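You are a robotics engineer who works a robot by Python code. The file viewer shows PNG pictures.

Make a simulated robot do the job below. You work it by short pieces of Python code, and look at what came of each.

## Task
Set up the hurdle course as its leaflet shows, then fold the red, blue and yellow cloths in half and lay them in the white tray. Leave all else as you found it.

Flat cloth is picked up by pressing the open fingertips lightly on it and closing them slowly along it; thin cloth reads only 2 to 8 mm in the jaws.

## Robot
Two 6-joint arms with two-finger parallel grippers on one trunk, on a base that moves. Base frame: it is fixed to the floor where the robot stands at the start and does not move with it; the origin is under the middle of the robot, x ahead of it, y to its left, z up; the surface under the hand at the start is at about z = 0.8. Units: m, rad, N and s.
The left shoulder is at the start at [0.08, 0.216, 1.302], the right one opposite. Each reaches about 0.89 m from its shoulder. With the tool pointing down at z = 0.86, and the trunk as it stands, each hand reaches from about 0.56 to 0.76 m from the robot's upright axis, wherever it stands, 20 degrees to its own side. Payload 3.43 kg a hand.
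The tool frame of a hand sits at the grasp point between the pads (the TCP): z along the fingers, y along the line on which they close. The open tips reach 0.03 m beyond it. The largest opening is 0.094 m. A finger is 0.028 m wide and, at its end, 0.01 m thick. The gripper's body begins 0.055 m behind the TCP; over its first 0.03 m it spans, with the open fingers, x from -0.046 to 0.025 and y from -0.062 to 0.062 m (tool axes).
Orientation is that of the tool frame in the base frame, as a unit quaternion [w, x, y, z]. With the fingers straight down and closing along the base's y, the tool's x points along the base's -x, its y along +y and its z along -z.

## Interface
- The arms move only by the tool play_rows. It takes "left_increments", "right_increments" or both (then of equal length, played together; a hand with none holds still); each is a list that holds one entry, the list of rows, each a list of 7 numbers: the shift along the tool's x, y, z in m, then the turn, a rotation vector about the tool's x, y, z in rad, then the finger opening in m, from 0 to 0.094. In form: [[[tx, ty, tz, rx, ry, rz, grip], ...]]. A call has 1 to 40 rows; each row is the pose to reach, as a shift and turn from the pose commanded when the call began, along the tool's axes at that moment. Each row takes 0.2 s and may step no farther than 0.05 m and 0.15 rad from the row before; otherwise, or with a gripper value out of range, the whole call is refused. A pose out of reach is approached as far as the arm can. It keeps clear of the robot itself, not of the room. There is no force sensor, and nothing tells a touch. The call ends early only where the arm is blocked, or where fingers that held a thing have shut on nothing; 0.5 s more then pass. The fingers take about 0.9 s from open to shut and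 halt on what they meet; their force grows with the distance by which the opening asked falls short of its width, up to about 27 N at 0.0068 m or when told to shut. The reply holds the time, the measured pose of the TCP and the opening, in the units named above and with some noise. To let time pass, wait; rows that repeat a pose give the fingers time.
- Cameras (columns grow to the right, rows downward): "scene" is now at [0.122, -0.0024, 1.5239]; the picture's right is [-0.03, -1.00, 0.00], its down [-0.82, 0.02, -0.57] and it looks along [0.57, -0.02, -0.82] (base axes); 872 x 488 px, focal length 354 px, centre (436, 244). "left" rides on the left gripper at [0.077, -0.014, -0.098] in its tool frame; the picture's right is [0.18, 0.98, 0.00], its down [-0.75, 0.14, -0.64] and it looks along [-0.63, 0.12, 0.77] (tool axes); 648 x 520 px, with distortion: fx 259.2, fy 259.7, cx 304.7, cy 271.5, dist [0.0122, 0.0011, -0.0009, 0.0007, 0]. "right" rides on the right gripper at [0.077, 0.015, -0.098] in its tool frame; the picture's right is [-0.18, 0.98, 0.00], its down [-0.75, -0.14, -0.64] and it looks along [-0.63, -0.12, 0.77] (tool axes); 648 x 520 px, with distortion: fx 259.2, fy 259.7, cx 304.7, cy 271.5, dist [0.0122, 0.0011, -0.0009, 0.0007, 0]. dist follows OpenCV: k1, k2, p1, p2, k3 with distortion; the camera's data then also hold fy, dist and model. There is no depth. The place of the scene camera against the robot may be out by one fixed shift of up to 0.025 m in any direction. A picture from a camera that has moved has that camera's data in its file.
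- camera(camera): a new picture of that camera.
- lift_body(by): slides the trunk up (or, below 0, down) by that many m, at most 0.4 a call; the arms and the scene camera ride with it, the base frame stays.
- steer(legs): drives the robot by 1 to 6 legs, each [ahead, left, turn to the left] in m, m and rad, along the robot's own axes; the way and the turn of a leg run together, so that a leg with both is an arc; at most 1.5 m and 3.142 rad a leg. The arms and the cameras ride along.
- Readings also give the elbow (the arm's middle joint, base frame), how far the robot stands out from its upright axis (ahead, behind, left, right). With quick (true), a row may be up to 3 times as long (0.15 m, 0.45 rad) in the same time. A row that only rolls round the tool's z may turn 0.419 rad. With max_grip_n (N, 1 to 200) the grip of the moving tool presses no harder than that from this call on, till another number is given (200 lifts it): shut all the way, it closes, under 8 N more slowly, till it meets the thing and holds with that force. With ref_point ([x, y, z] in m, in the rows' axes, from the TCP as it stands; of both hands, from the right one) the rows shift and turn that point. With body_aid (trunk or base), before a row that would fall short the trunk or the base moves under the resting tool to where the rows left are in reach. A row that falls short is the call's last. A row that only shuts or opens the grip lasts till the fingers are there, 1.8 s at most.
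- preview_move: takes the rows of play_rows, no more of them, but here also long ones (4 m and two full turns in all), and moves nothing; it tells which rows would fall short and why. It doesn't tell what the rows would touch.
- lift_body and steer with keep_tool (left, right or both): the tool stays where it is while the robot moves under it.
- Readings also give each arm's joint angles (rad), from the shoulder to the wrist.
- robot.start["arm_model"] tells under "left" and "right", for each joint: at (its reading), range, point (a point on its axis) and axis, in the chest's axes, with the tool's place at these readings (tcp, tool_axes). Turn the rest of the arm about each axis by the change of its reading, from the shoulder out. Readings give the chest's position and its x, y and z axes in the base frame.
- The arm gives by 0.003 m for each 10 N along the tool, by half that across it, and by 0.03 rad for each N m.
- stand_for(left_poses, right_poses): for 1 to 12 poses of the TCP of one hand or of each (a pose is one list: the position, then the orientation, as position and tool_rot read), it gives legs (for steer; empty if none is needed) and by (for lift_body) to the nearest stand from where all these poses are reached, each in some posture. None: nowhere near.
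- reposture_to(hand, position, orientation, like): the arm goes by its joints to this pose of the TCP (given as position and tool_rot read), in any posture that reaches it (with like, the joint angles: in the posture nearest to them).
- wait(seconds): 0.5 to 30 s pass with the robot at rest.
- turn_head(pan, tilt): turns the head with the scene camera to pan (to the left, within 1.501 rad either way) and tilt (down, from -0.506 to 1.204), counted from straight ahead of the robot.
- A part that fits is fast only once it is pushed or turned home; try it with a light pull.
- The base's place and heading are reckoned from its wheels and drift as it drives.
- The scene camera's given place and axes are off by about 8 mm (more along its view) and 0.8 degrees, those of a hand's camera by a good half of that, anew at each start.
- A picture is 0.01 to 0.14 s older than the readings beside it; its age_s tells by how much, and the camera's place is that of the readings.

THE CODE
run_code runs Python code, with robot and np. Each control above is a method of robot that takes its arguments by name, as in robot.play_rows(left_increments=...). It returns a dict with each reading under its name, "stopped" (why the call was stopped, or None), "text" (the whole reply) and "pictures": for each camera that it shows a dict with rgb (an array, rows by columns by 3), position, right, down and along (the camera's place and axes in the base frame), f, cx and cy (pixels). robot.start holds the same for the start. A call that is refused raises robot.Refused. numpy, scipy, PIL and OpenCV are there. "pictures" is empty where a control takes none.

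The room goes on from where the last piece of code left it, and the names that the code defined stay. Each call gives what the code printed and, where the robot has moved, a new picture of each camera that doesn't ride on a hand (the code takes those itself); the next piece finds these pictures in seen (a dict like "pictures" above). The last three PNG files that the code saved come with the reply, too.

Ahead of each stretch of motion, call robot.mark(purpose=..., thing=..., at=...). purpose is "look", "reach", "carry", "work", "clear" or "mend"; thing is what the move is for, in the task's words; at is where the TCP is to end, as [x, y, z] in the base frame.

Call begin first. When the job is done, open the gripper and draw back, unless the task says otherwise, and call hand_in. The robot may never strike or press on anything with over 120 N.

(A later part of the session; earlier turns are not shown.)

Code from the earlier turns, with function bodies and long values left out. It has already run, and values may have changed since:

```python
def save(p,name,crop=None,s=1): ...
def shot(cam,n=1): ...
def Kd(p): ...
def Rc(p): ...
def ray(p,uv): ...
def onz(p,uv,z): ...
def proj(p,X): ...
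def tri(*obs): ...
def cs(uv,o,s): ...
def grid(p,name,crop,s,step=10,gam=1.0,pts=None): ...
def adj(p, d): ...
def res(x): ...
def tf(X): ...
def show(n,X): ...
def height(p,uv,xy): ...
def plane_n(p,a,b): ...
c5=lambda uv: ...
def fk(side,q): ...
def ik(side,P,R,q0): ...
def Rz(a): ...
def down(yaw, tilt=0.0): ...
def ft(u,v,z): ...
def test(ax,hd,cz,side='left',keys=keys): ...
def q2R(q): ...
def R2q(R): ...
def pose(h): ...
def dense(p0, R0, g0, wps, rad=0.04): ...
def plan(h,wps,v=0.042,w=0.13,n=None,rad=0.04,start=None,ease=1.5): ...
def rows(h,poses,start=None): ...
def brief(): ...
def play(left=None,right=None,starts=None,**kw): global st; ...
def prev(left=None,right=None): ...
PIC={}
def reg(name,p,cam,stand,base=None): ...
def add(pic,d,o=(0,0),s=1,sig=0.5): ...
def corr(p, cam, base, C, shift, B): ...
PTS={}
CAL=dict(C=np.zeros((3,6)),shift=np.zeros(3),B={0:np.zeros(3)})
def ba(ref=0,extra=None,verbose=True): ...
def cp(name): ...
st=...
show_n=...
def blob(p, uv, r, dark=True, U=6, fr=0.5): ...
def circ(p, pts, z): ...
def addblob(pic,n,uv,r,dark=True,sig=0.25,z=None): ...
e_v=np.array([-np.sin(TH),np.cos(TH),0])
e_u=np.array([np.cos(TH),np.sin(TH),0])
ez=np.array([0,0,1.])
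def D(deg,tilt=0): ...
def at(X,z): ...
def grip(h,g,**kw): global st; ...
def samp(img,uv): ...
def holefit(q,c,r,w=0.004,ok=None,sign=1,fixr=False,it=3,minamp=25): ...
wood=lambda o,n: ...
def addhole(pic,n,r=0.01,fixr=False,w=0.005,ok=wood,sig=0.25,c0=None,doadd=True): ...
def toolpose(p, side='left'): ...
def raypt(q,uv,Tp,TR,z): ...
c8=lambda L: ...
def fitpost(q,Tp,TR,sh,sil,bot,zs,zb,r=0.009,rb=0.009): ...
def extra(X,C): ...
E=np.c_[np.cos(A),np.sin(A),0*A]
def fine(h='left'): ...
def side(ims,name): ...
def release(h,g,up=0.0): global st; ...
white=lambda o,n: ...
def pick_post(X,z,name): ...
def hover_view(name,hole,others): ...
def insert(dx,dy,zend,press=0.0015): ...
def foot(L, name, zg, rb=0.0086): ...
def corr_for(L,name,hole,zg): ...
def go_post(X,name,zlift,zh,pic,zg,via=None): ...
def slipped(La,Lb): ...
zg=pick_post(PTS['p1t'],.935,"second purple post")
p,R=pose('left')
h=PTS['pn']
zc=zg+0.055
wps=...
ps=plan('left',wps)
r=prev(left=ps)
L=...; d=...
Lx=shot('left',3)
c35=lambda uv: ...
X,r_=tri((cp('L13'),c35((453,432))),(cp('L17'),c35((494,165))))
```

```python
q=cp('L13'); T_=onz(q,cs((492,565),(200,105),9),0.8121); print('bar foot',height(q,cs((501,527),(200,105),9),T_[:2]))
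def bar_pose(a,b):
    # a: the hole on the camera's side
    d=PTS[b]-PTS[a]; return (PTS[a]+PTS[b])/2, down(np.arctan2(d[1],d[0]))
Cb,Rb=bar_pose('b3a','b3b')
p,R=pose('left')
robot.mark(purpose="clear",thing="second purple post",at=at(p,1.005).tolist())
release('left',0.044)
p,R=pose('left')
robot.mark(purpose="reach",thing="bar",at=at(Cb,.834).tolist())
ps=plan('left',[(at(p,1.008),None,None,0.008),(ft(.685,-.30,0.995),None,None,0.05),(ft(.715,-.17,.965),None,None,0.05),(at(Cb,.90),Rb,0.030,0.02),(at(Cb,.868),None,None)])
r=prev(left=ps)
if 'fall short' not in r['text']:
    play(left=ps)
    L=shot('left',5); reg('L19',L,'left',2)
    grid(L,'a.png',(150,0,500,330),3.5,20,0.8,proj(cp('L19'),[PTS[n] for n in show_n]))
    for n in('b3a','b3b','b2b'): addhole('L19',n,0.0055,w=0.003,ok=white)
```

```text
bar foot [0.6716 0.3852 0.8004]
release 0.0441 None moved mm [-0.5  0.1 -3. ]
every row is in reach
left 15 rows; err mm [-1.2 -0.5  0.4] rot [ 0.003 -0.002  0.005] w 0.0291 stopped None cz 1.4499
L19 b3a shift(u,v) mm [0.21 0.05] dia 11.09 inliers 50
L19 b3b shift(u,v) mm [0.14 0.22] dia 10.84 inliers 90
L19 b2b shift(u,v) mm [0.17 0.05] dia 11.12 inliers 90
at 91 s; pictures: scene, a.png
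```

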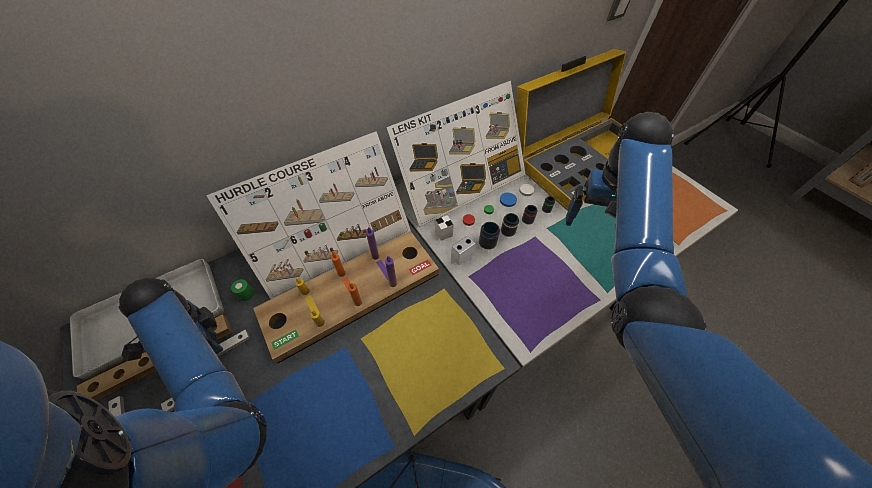

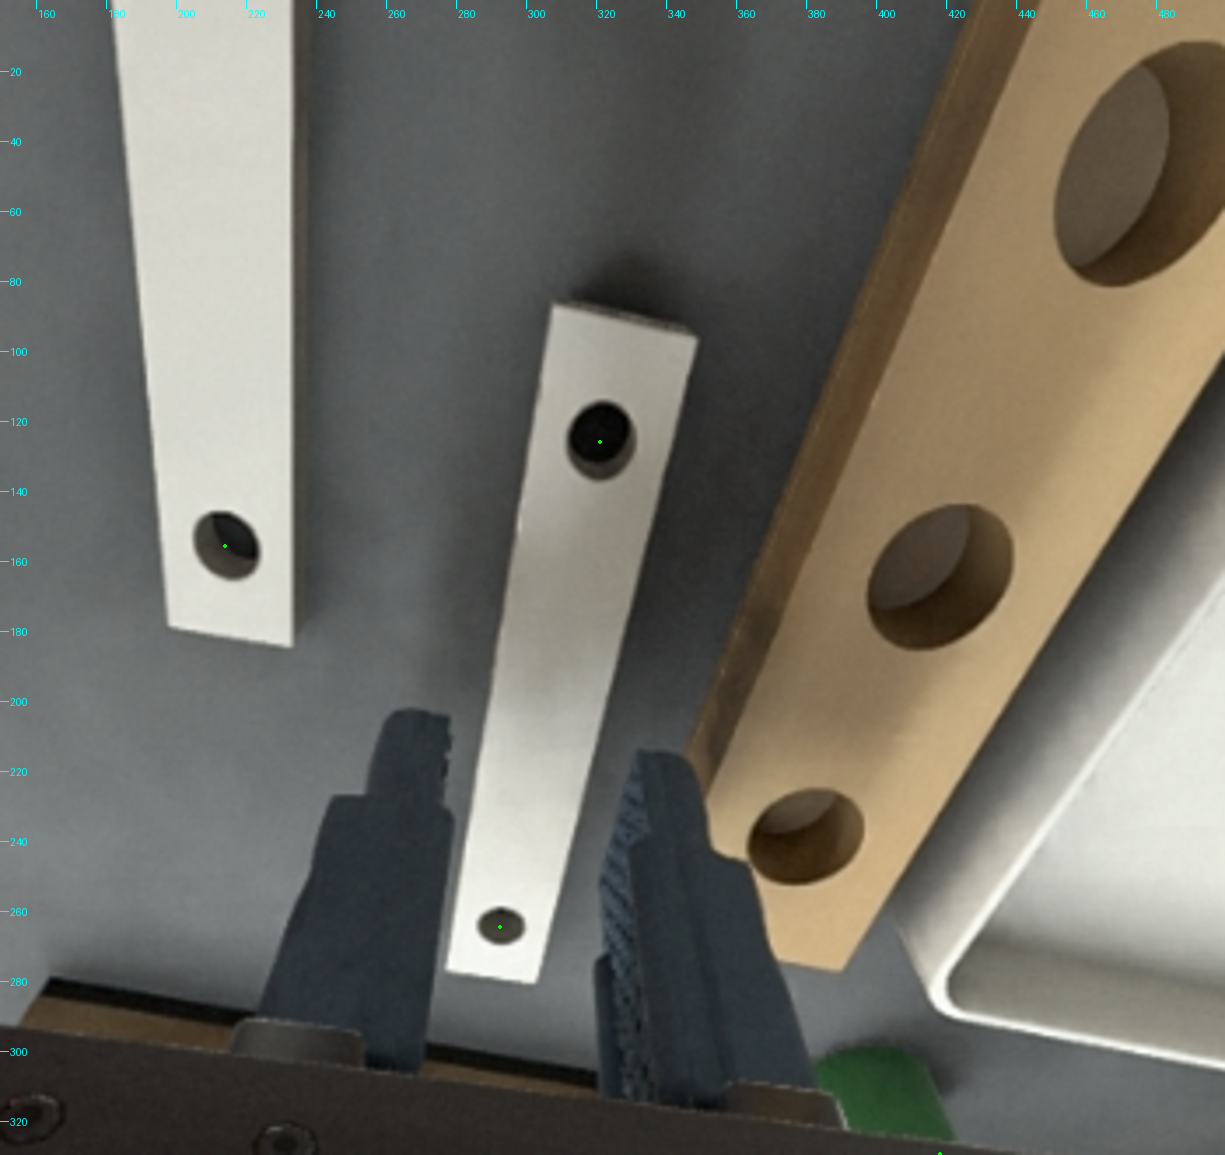

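```python
def pick_bar(Cb,Rb,name):
    robot.mark(purpose="reach",thing=name,at=at(Cb,.833).tolist())
    play(left=plan('left',[(at(Cb,.833),Rb,None)],v=0.02))
    grip('left',0.0); return pose('left')[0][2]
zg=pick_bar(Cb,Rb,"bar")
p,R=pose('left'); Ct,Rt=bar_pose('pn','pf')
robot.mark(purpose="carry",thing="bar for the purple posts",at=at(Ct,.976).tolist())
wps=[(at(p,.91),None,None,0.04),(ft(.715,-.13,.98),D(-50),None,0.06),(ft(.703,-.31,1.009),Rt,None,0.05),(at(Ct,1.009),None,None,0.005),(at(Ct,zg+0.169),None,None)]
ps=plan('left',wps); r=prev(left=ps)
if 'fall short' not in r['text'] and st['left_width']>0.015:
    play(left=ps)
    L=shot('left',6); reg('L20',L,'left',2); q=cp('L20')
    grid(L,'a.png',(240,80,400,320),5,10,0.8,proj(q,[at(PTS['pn'],.963),at(PTS['pf'],.963)])); save(L,'b.png')
    grid(shot('scene',6),'c.png',(320,190,440,310),8,10,0.8)
```

```text
left 4 rows; err mm [0.  0.2 0.4] rot [-0.006  0.005 -0.005] w 0.0291 stopped None cz 1.4499
grip left 0.0209 None moved mm [ 0.3  0.  -0.3]
every row is in reach
left 18 rows; err mm [-0.1 -0.1 -1.1] rot [-0.002 -0.004  0.004] w 0.0209 stopped None cz 1.4499
at 97 s; pictures: scene, a.png, b.png, c.png
```

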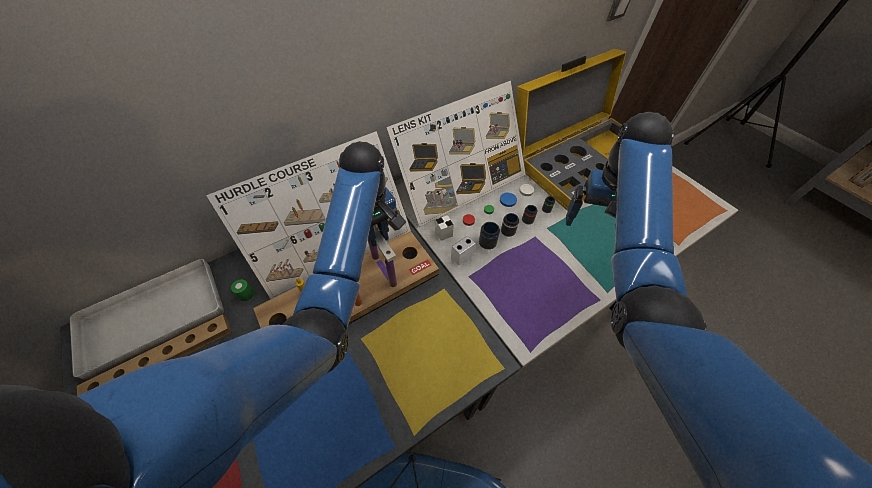

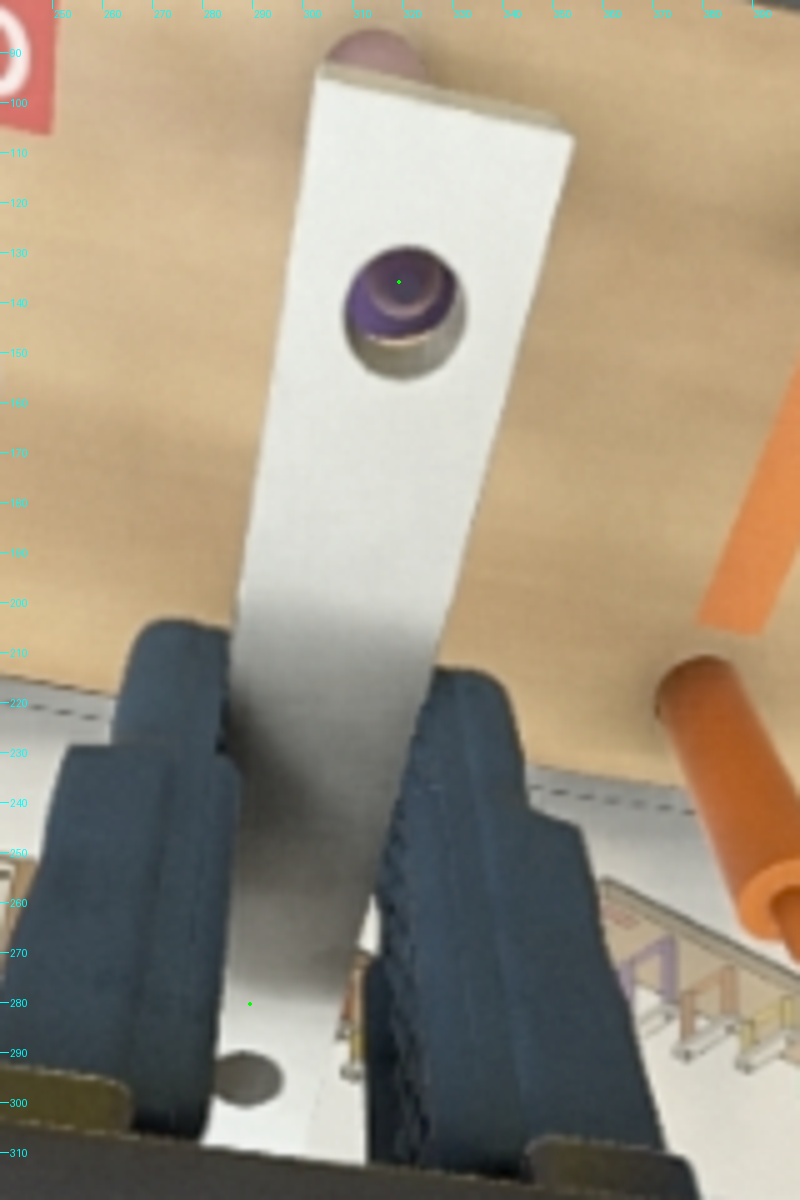

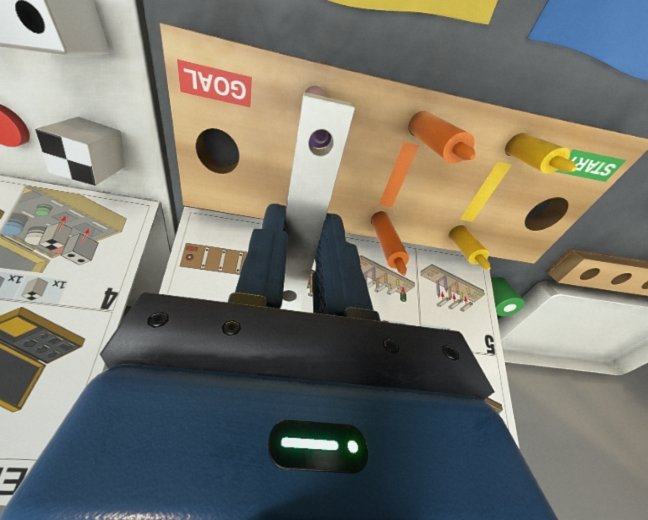

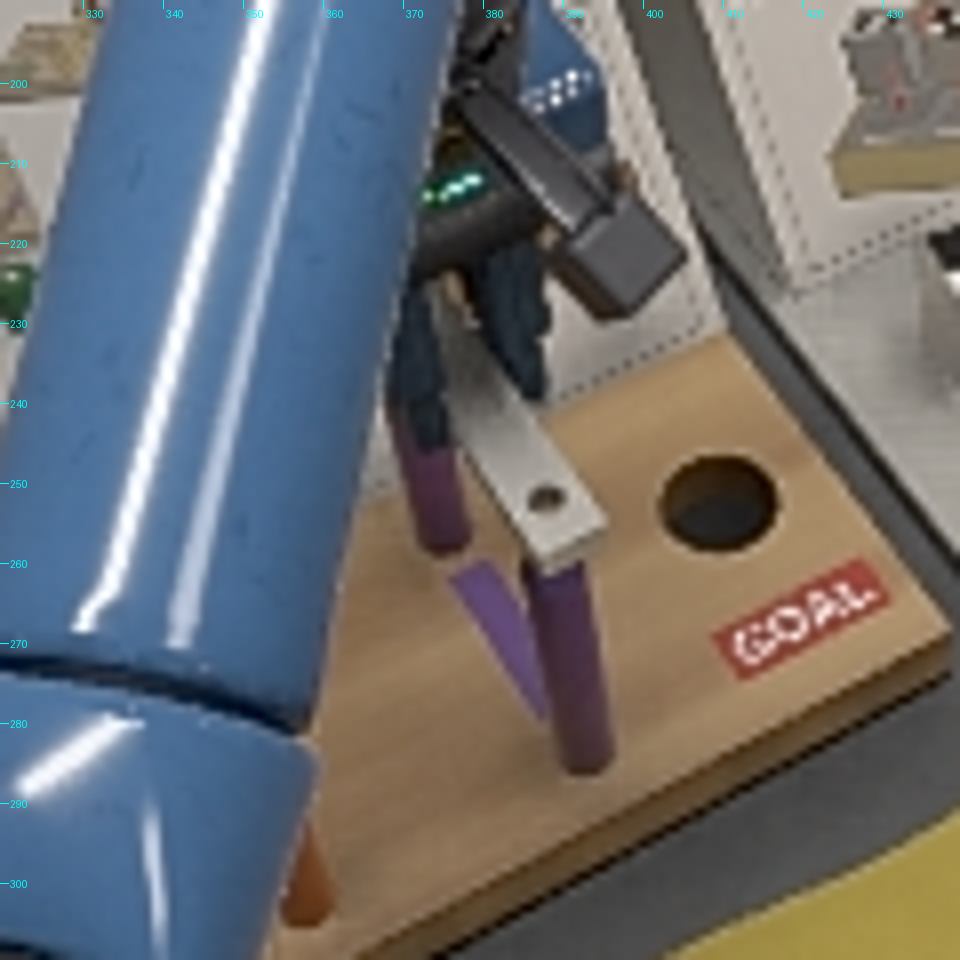

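```python
def bar_check(L,name,zg,n,f,ztip,near_uv=None,far_uv=None):
    q=cp(name); Tp,TR=toolpose(L); zt=zg-0.8121
    out=[]
    for sx,uv in((0.05,None),(-0.05,far_uv)):
        c0=Tp+TR@np.array([sx,0,zt])
        r_=holefit(q,c0,0.0055,0.003,lambda o,n_:o.min()>110,minamp=20) if uv is None else None
        c=r_[0] if r_ is not None else (onz(q,uv,c0[2]) if uv is not None else c0)
        out.append(c); print('hole in tool',(TR.T@(c-Tp)*1000).round(2),None if r_ is None else (round(r_[1]*2000,1),r_[2]))
    pins=[at(PTS[n],ztip),at(PTS[f],ztip)]
    if near_uv is not None:
        s=onz(q,near_uv,ztip); print('near pin seen - map (u,v)',(tf(s-pins[0])*1000).round(2)); pins[0]=(pins[0]+2*s)/3
    for a,b in zip(pins,out): print('pin - hole (u,v,z)',(tf(a-b)*1000).round(2))
    d=(pins[0]+pins[1]-out[0]-out[1])/2; d[2]=0
    a=pins[1]-pins[0]; b=out[1]-out[0]; ang=np.arctan2(b[0]*a[1]-b[1]*a[0],a[:2]@b[:2]); print('shift',(tf(d)*1000).round(2),'turn',round(ang,4),'tool z',TR[:,2])
    return d,ang
d,ang=bar_check(L,'L20',zg,'pn','pf',.963,cs((406,285),(240,80),5),cs((248,1078),(240,80),5))
# the other goal/start holes, from this new side
addhole('L20','goal',0.021); addhole('L20','start',0.021)
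```

```text
hole in tool [49.81 -0.66 21.  ] (np.float64(11.1), 89)
hole in tool [-49.65  -0.31  21.  ] None
near pin seen - map (u,v) [0.17 0.77 0.  ]
pin - hole (u,v,z) [  1.05   0.93 -16.6 ]
pin - hole (u,v,z) [  1.48  -0.23 -16.79]
shift [1.26 0.35 0.  ] turn -0.0117 tool z [ 0.0022 -0.0011 -1.    ]
L20 goal shift(u,v) mm [0.37 0.55] dia 41.9 inliers 89
L20 start shift(u,v) mm [-0.13 -0.13] dia 41.84 inliers 84
at 97 s; pictures: none, as the robot has not moved
```

```python
def seat_bar(d,ang,zend):
    p,R=pose('left'); t=p+d; H=p[2]-zend; R2=Rz(ang)@R
    play(left=[(t-ez*s,R2,0.0) for s in [0.0015,0.005,0.011,H-0.005,H]]); print('z',pose('left')[0])
seat_bar(d,ang*0.7,zg+0.1425)
Lx=shot('left',4); side([grid(L,None,(240,80,400,320),4,10,0.8),grid(Lx,None,(240,80,400,320),4,10,0.8)],'a.png')
grid(shot('scene',6),'c.png',(320,190,440,310),8,10,0.8)
```

```text
left 5 rows; err mm [0.  0.1 0.5] rot [-0.002 -0.    -0.002] w 0.0209 stopped None cz 1.4499
z [ 0.7774 -0.2653  0.9761]
at 99 s; pictures: scene, a.png, c.png
```

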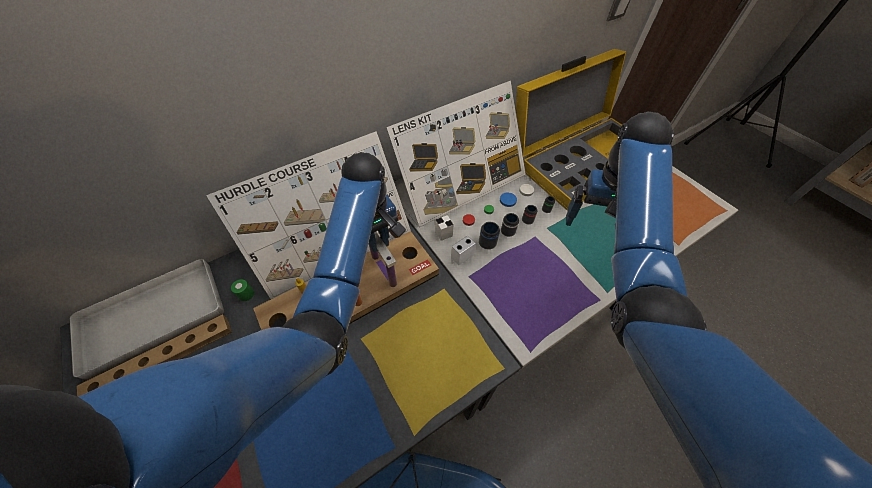

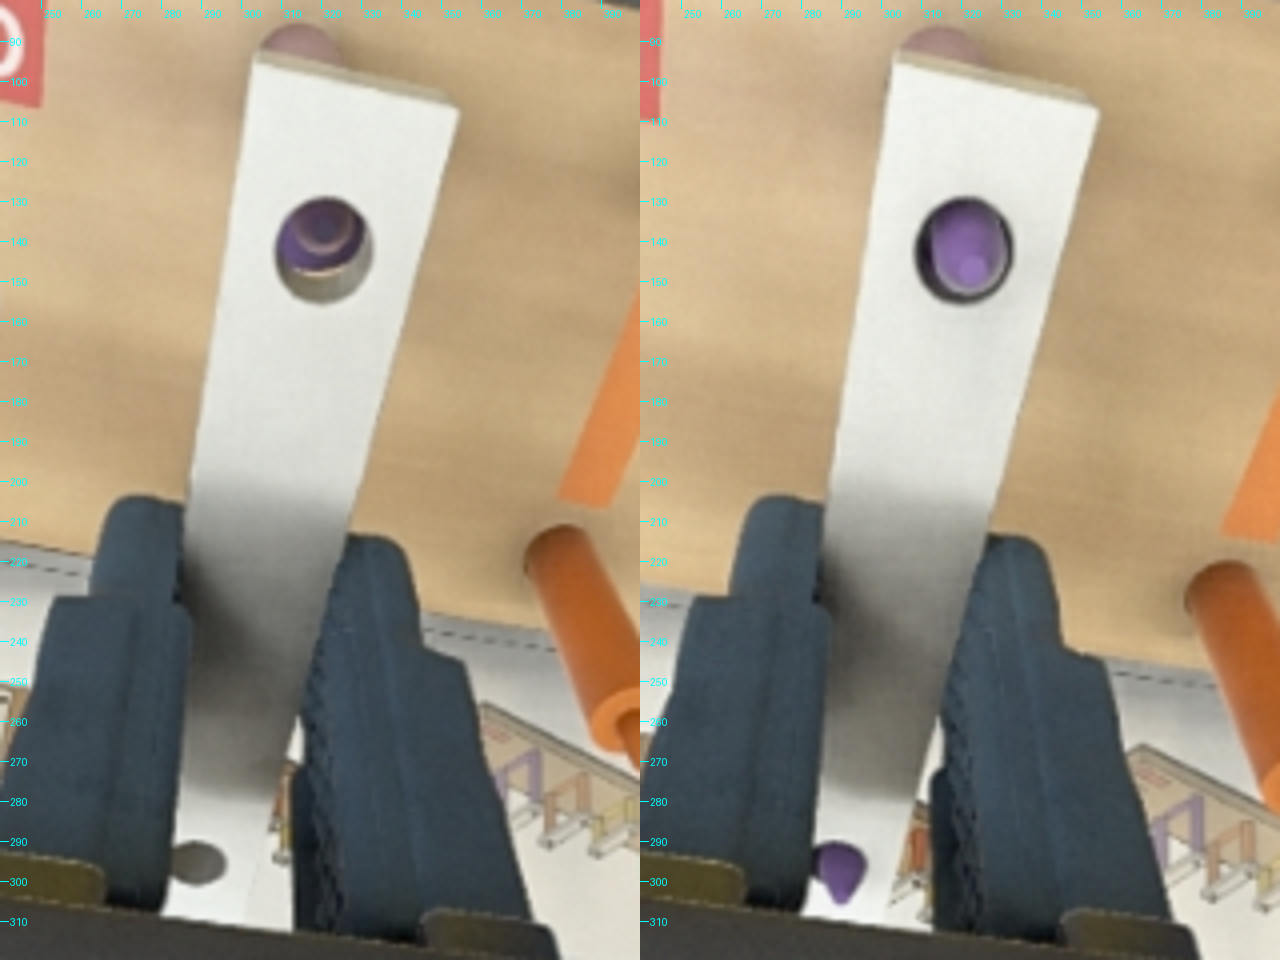

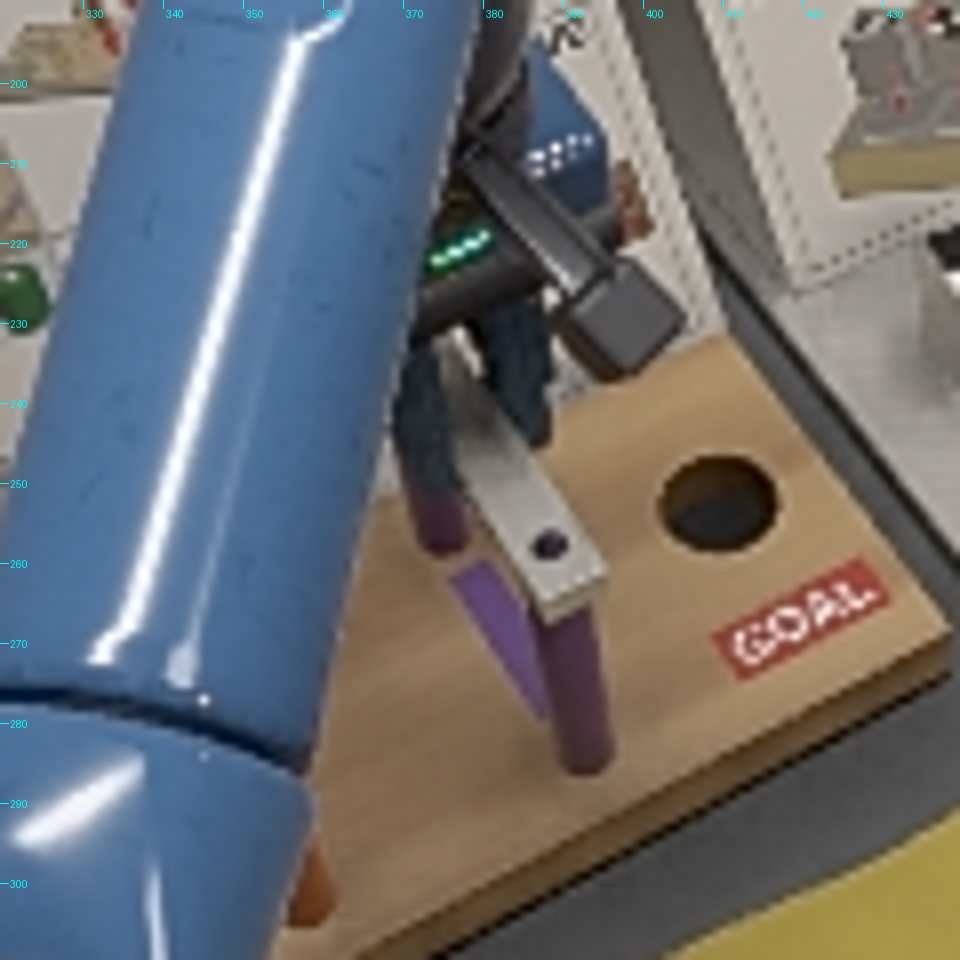

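```python
p,R=pose('left')
play(left=[(p-ez*0.002,R,0.0)]); print(pose('left')[0])
robot.mark(purpose="clear",thing="bar on the purple posts",at=at(p,1.005).tolist())
release('left',0.036)
p,R=pose('left'); Cb,Rb=bar_pose('b2a','b2b')
robot.mark(purpose="reach",thing="second bar",at=at(Cb,.834).tolist())
ps=plan('left',[(at(p,1.008),None,None,0.012),(ft(.70,-.30,0.998),None,None,0.05),(ft(.69,-.15,.965),D(-35),None,0.05),(at(Cb,.90),Rb,0.036,0.02),(at(Cb,.868),None,None)])
r=prev(left=ps)
if 'fall short' not in r['text']:
    play(left=ps)
    L=shot('left',5); reg('L21',L,'left',2)
    grid(L,'a.png',(150,0,500,330),2.5,20,0.8,proj(cp('L21'),[PTS[n] for n in show_n]))
    for n in('b2a','b2b'): addhole('L21',n,0.0055,w=0.003,ok=white)
    grid(shot('scene',6),'c.png',(280,190,440,340),6,10,0.8)
```

```text
left 1 rows; err mm [ 0.2 -0.3  2. ] rot [0.002 0.    0.   ] w 0.0209 stopped None cz 1.45
[ 0.7776 -0.2656  0.9761]
release 0.0358 None moved mm [ 0.4 -0.2 -3. ]
every row is in reach
left 18 rows; err mm [-0.9  0.5  2.9] rot [0.007 0.002 0.002] w 0.0358 stopped None cz 1.4499
L21 b2a shift(u,v) mm [ 0.67 -0.02] dia 11.9 inliers 18
L21 b2b shift(u,v) mm [ 0.22 -0.  ] dia 10.85 inliers 90
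at 104 s; pictures: scene, a.png, c.png
```

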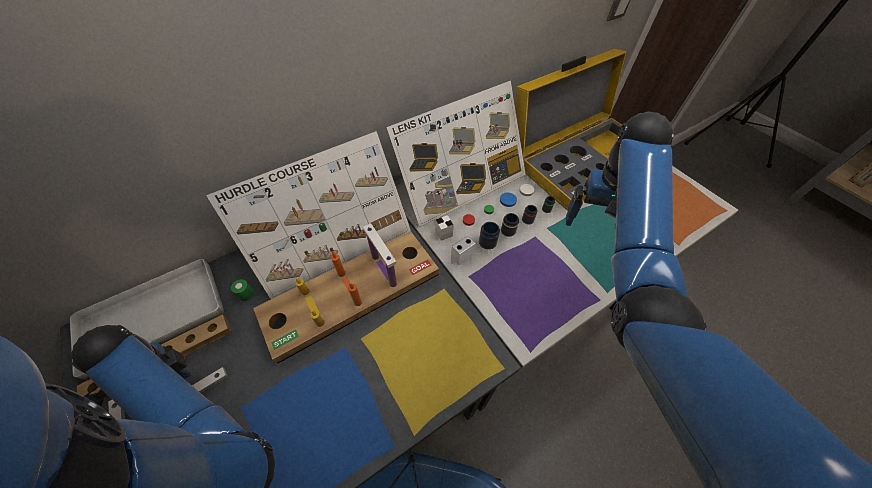

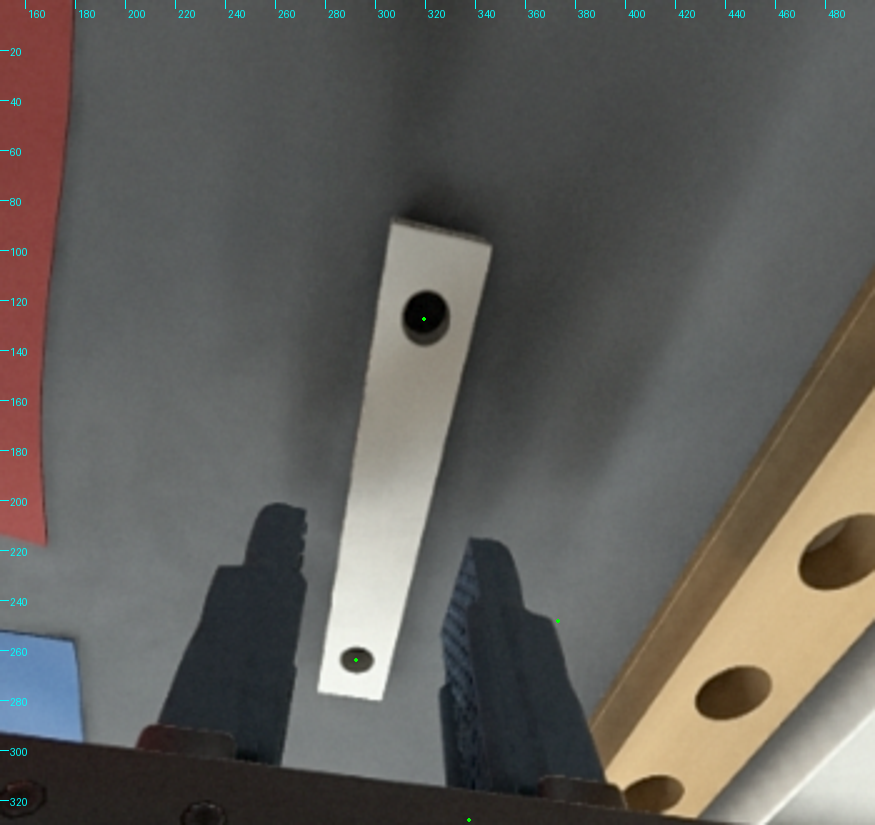

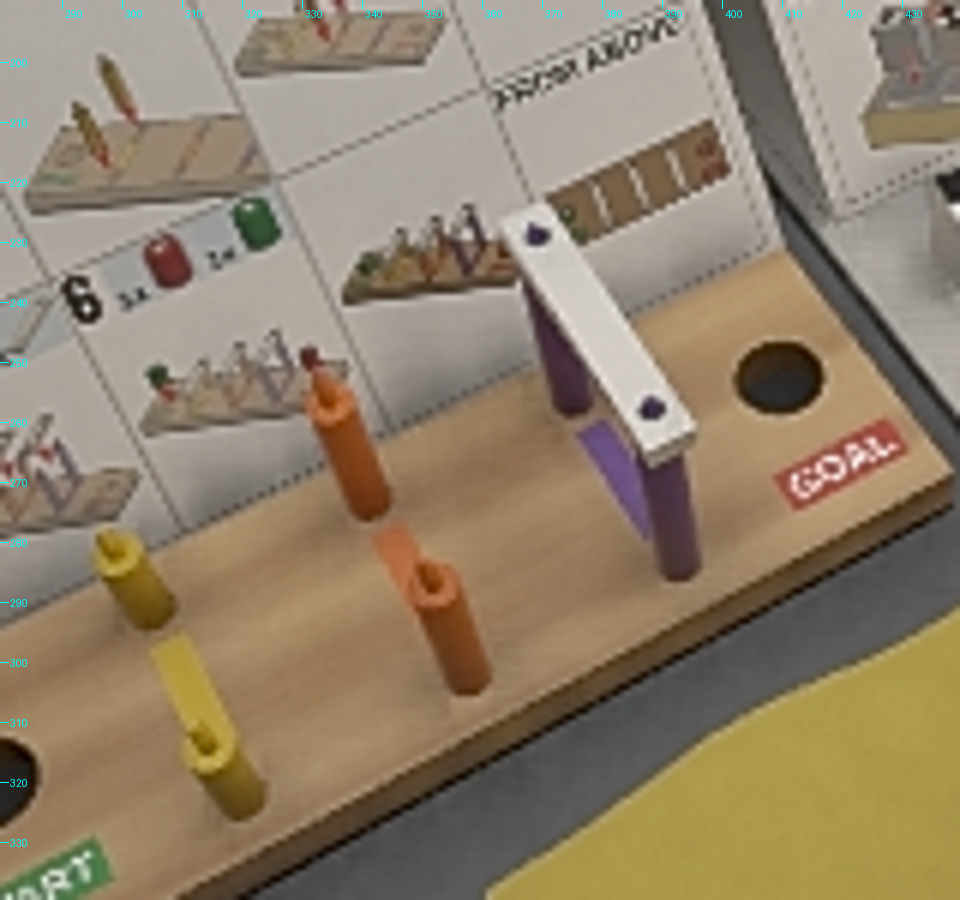

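```python
zg=pick_bar(Cb,Rb,"second bar")
p,R=pose('left'); Ct,Rt=bar_pose('on','of'); Ct=Ct+0.0003*e_v
robot.mark(purpose="carry",thing="bar for the orange posts",at=at(Ct,.946).tolist())
wps=[(at(p,.90),None,None,0.04),(ft(.70,-.09,.965),D(-40),None,0.06),(ft(.703,-.25,.98),Rt,None,0.04),(at(Ct,.98),None,None,0.005),(at(Ct,zg+0.139),None,None)]
ps=plan('left',wps); r=prev(left=ps)
if 'fall short' not in r['text'] and st['left_width']>0.015:
    play(left=ps)
    L=shot('left',6); reg('L22',L,'left',2); q=cp('L22')
    grid(L,'a.png',(240,80,400,320),5,10,0.8,proj(q,[at(PTS['on'],.933),at(PTS['of'],.933)])); save(L,'b.png')
    d,ang=bar_check(L,'L22',zg,'on','of',.933)
```

```text
left 4 rows; err mm [ 0.8  0.3 -0.2] rot [-0.006 -0.001  0.002] w 0.0358 stopped None cz 1.4499
grip left 0.0209 None moved mm [ 0.1 -0.3 -0.1]
every row is in reach
left 17 rows; err mm [-1.8 -0.4 -0.8] rot [ 0.002  0.002 -0.006] w 0.0209 stopped None cz 1.4499
hole in tool [50.21 -0.55 20.6 ] (np.float64(11.1), 90)
hole in tool [-49.51  -0.92  20.6 ] (np.float64(10.9), 64)
pin - hole (u,v,z) [  3.05  -0.65 -17.24]
pin - hole (u,v,z) [  3.43   0.31 -17.01]
shift [ 3.24 -0.17  0.  ] turn 0.0095 tool z [-0.0024  0.0007 -1.    ]
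at 109 s; pictures: scene, a.png, b.png
```

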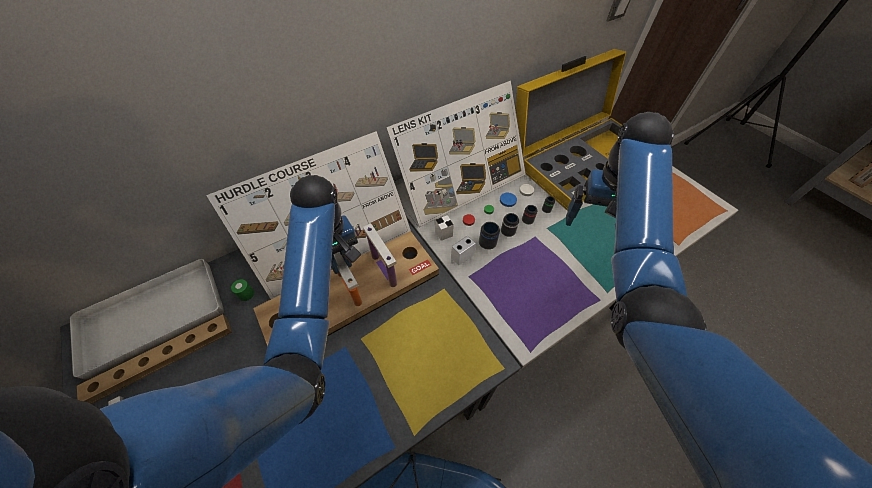

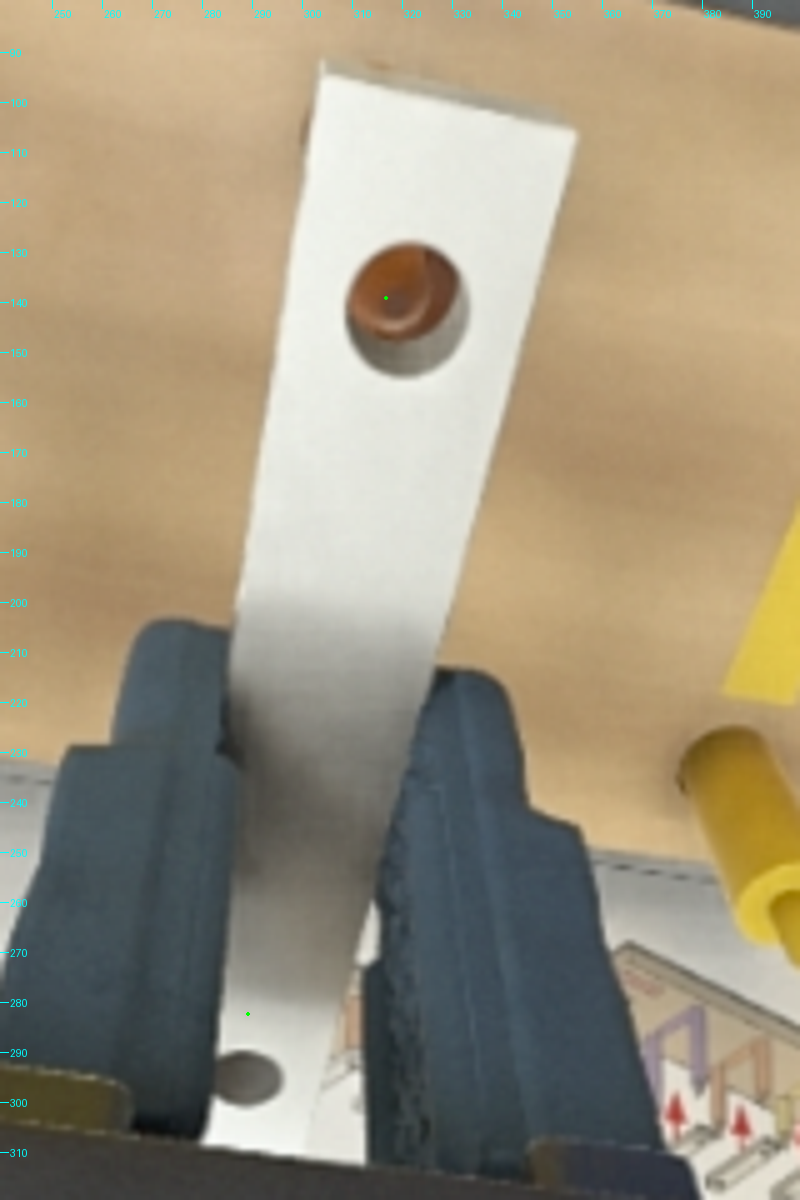

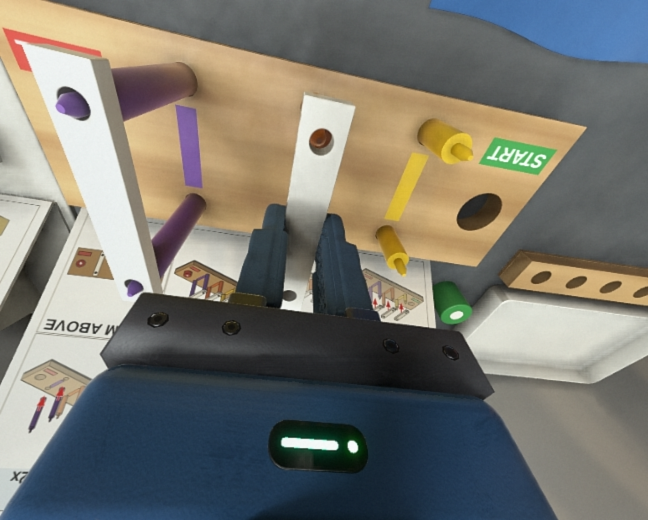

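```python
d,ang=bar_check(L,'L22',zg,'on','of',.933,cs((396,300),(240,80),5))
seat_bar(d,ang*0.7,zg+0.112)
Lx=shot('left',4); side([grid(L,None,(240,80,400,320),3,10,0.8),grid(Lx,None,(240,80,400,320),3,10,0.8)],'a.png')
```

```text
hole in tool [50.21 -0.55 20.6 ] (np.float64(11.1), 90)
hole in tool [-49.51  -0.92  20.6 ] (np.float64(10.9), 64)
near pin seen - map (u,v) [-0.03  1.09  0.  ]
pin - hole (u,v,z) [  3.03   0.08 -17.24]
pin - hole (u,v,z) [  3.43   0.31 -17.01]
shift [3.23 0.19 0.  ] turn 0.0023 tool z [-0.0024  0.0007 -1.    ]
left 5 rows; err mm [-0.  -0.1  1. ] rot [-0.001 -0.008  0.007] w 0.0209 stopped None cz 1.4499
z [ 0.7561 -0.1675  0.9457]
at 111 s; pictures: scene, a.png
```

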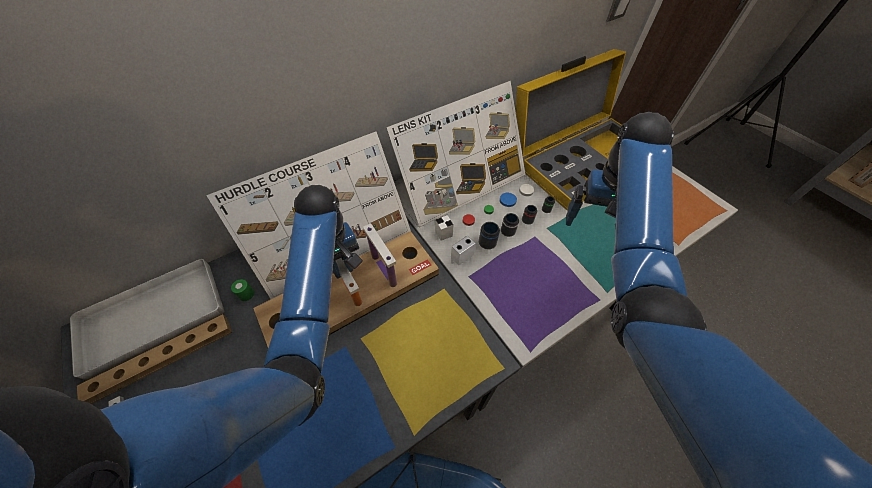

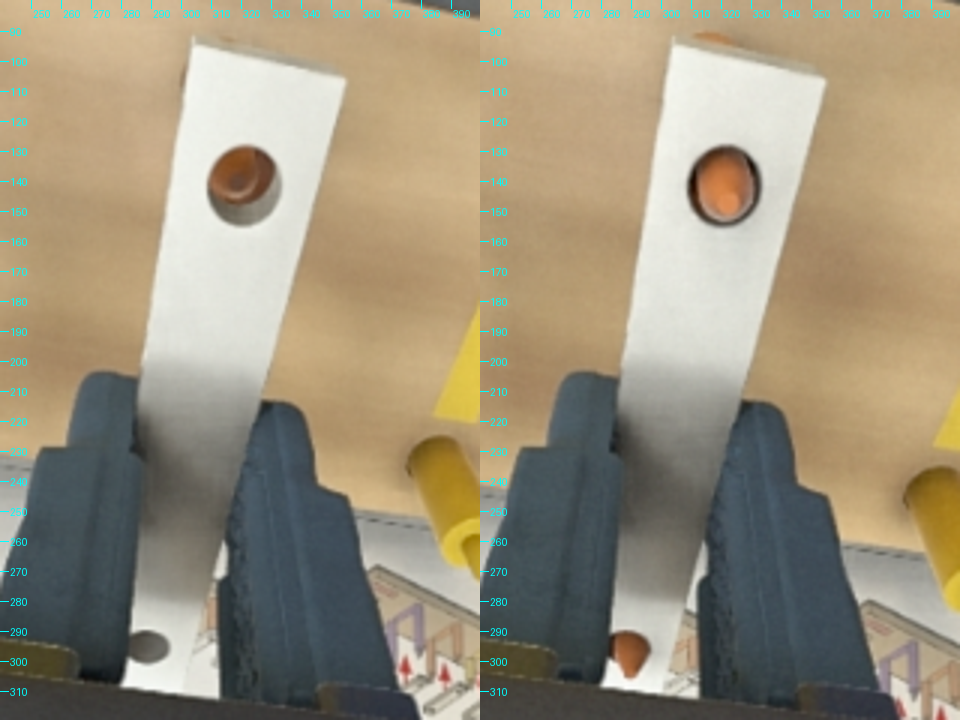

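```python
p,R=pose('left')
robot.mark(purpose="clear",thing="bar on the orange posts",at=at(p,.98).tolist())
release('left',0.034)
p,R=pose('left'); Cb,Rb=bar_pose('b1b','b1a'); OFF=0.006; Cb=Cb+Rb[:,0]*OFF
robot.mark(purpose="reach",thing="third bar",at=at(Cb,.834).tolist())
ps=plan('left',[(at(p,.978),None,None,0.012),(ft(.70,-.18,.965),None,None,0.06),(at(Cb,.91),Rb,0.030,0.02),(at(Cb,.882),None,None)])
r=prev(left=ps)
if 'fall short' not in r['text']:
    play(left=ps)
    L=shot('left',5); reg('L23',L,'left',2)
    grid(L,'a.png',(150,0,500,330),2.5,20,0.8,proj(cp('L23'),[PTS[n] for n in show_n+['b1b','red']]))
    for n in('b1a','b1b'): addhole('L23',n,0.0055,w=0.003,ok=lambda o,n_:o.min()>100)
    grid(shot('scene',6),'c.png',(280,190,440,340),6,10,0.8)
```

```text
release 0.0339 None moved mm [ 0.4 -0.2 -1.8]
every row is in reach
left 16 rows; err mm [1.5 1.  3.3] rot [ 0.001  0.006 -0.006] w 0.0309 stopped None cz 1.4499
L23 b1a shift(u,v) mm [0.23 0.36] dia 10.77 inliers 89
L23 b1b shift(u,v) mm [0.47 0.46] dia 11.05 inliers 90
at 115 s; pictures: scene, a.png, c.png
```

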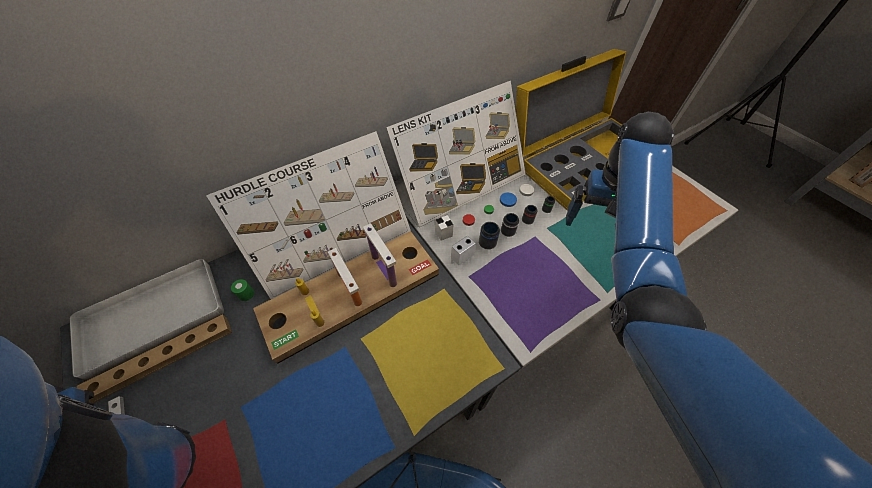

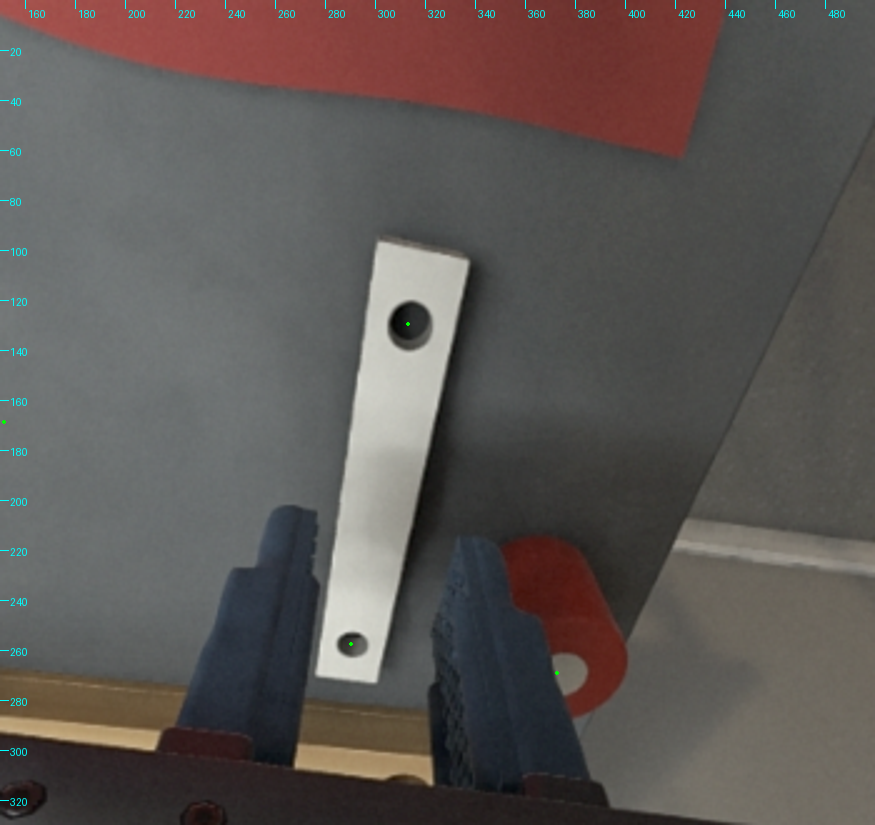

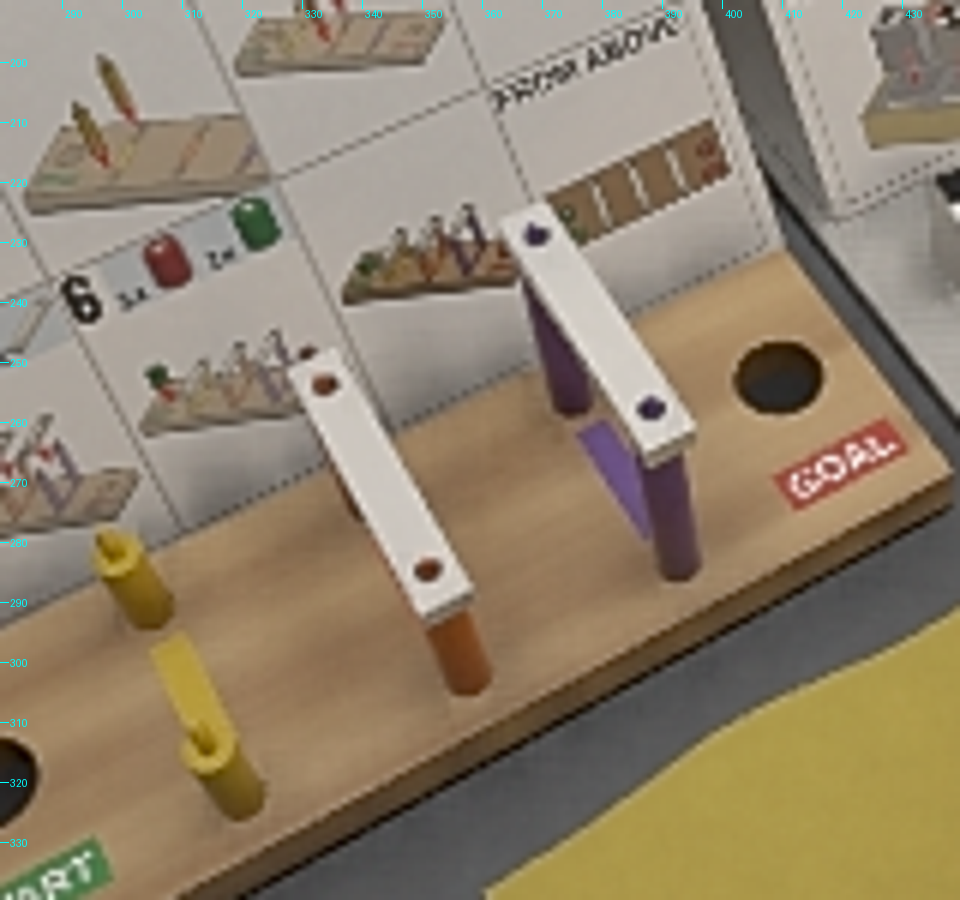

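```python
zg=pick_bar(Cb,Rb,"third bar")
p,R=pose('left'); Ct,Rt=bar_pose('yn','yf'); Ct=Ct+0.0005*e_v+Rt[:,0]*OFF+0.001*e_u
robot.mark(purpose="carry",thing="bar for the yellow posts",at=at(Ct,.916).tolist())
wps=[(at(p,.90),None,None,0.03),(ft(.695,-.13,.95),Rt,None,0.05),(at(Ct,.95),None,None,0.005),(at(Ct,zg+0.109),None,None)]
ps=plan('left',wps); r=prev(left=ps)
if 'fall short' not in r['text'] and st['left_width']>0.015:
    play(left=ps)
    L=shot('left',6); reg('L24',L,'left',2); q=cp('L24')
    grid(L,'a.png',(240,80,400,320),5,10,0.8,proj(q,[at(PTS['yn'],.903),at(PTS['yf'],.903)])); save(L,'b.png')
```

```text
left 5 rows; err mm [ 0.3 -0.2 -0.2] rot [-0.002 -0.002  0.002] w 0.0309 stopped None cz 1.4499
grip left 0.0209 None moved mm [ 0.2  0.  -0.3]
every row is in reach
left 14 rows; err mm [ 0.1  0.1 -1.1] rot [ 0.    -0.004 -0.001] w 0.0209 stopped None cz 1.4499
at 121 s; pictures: scene, a.png, b.png
```

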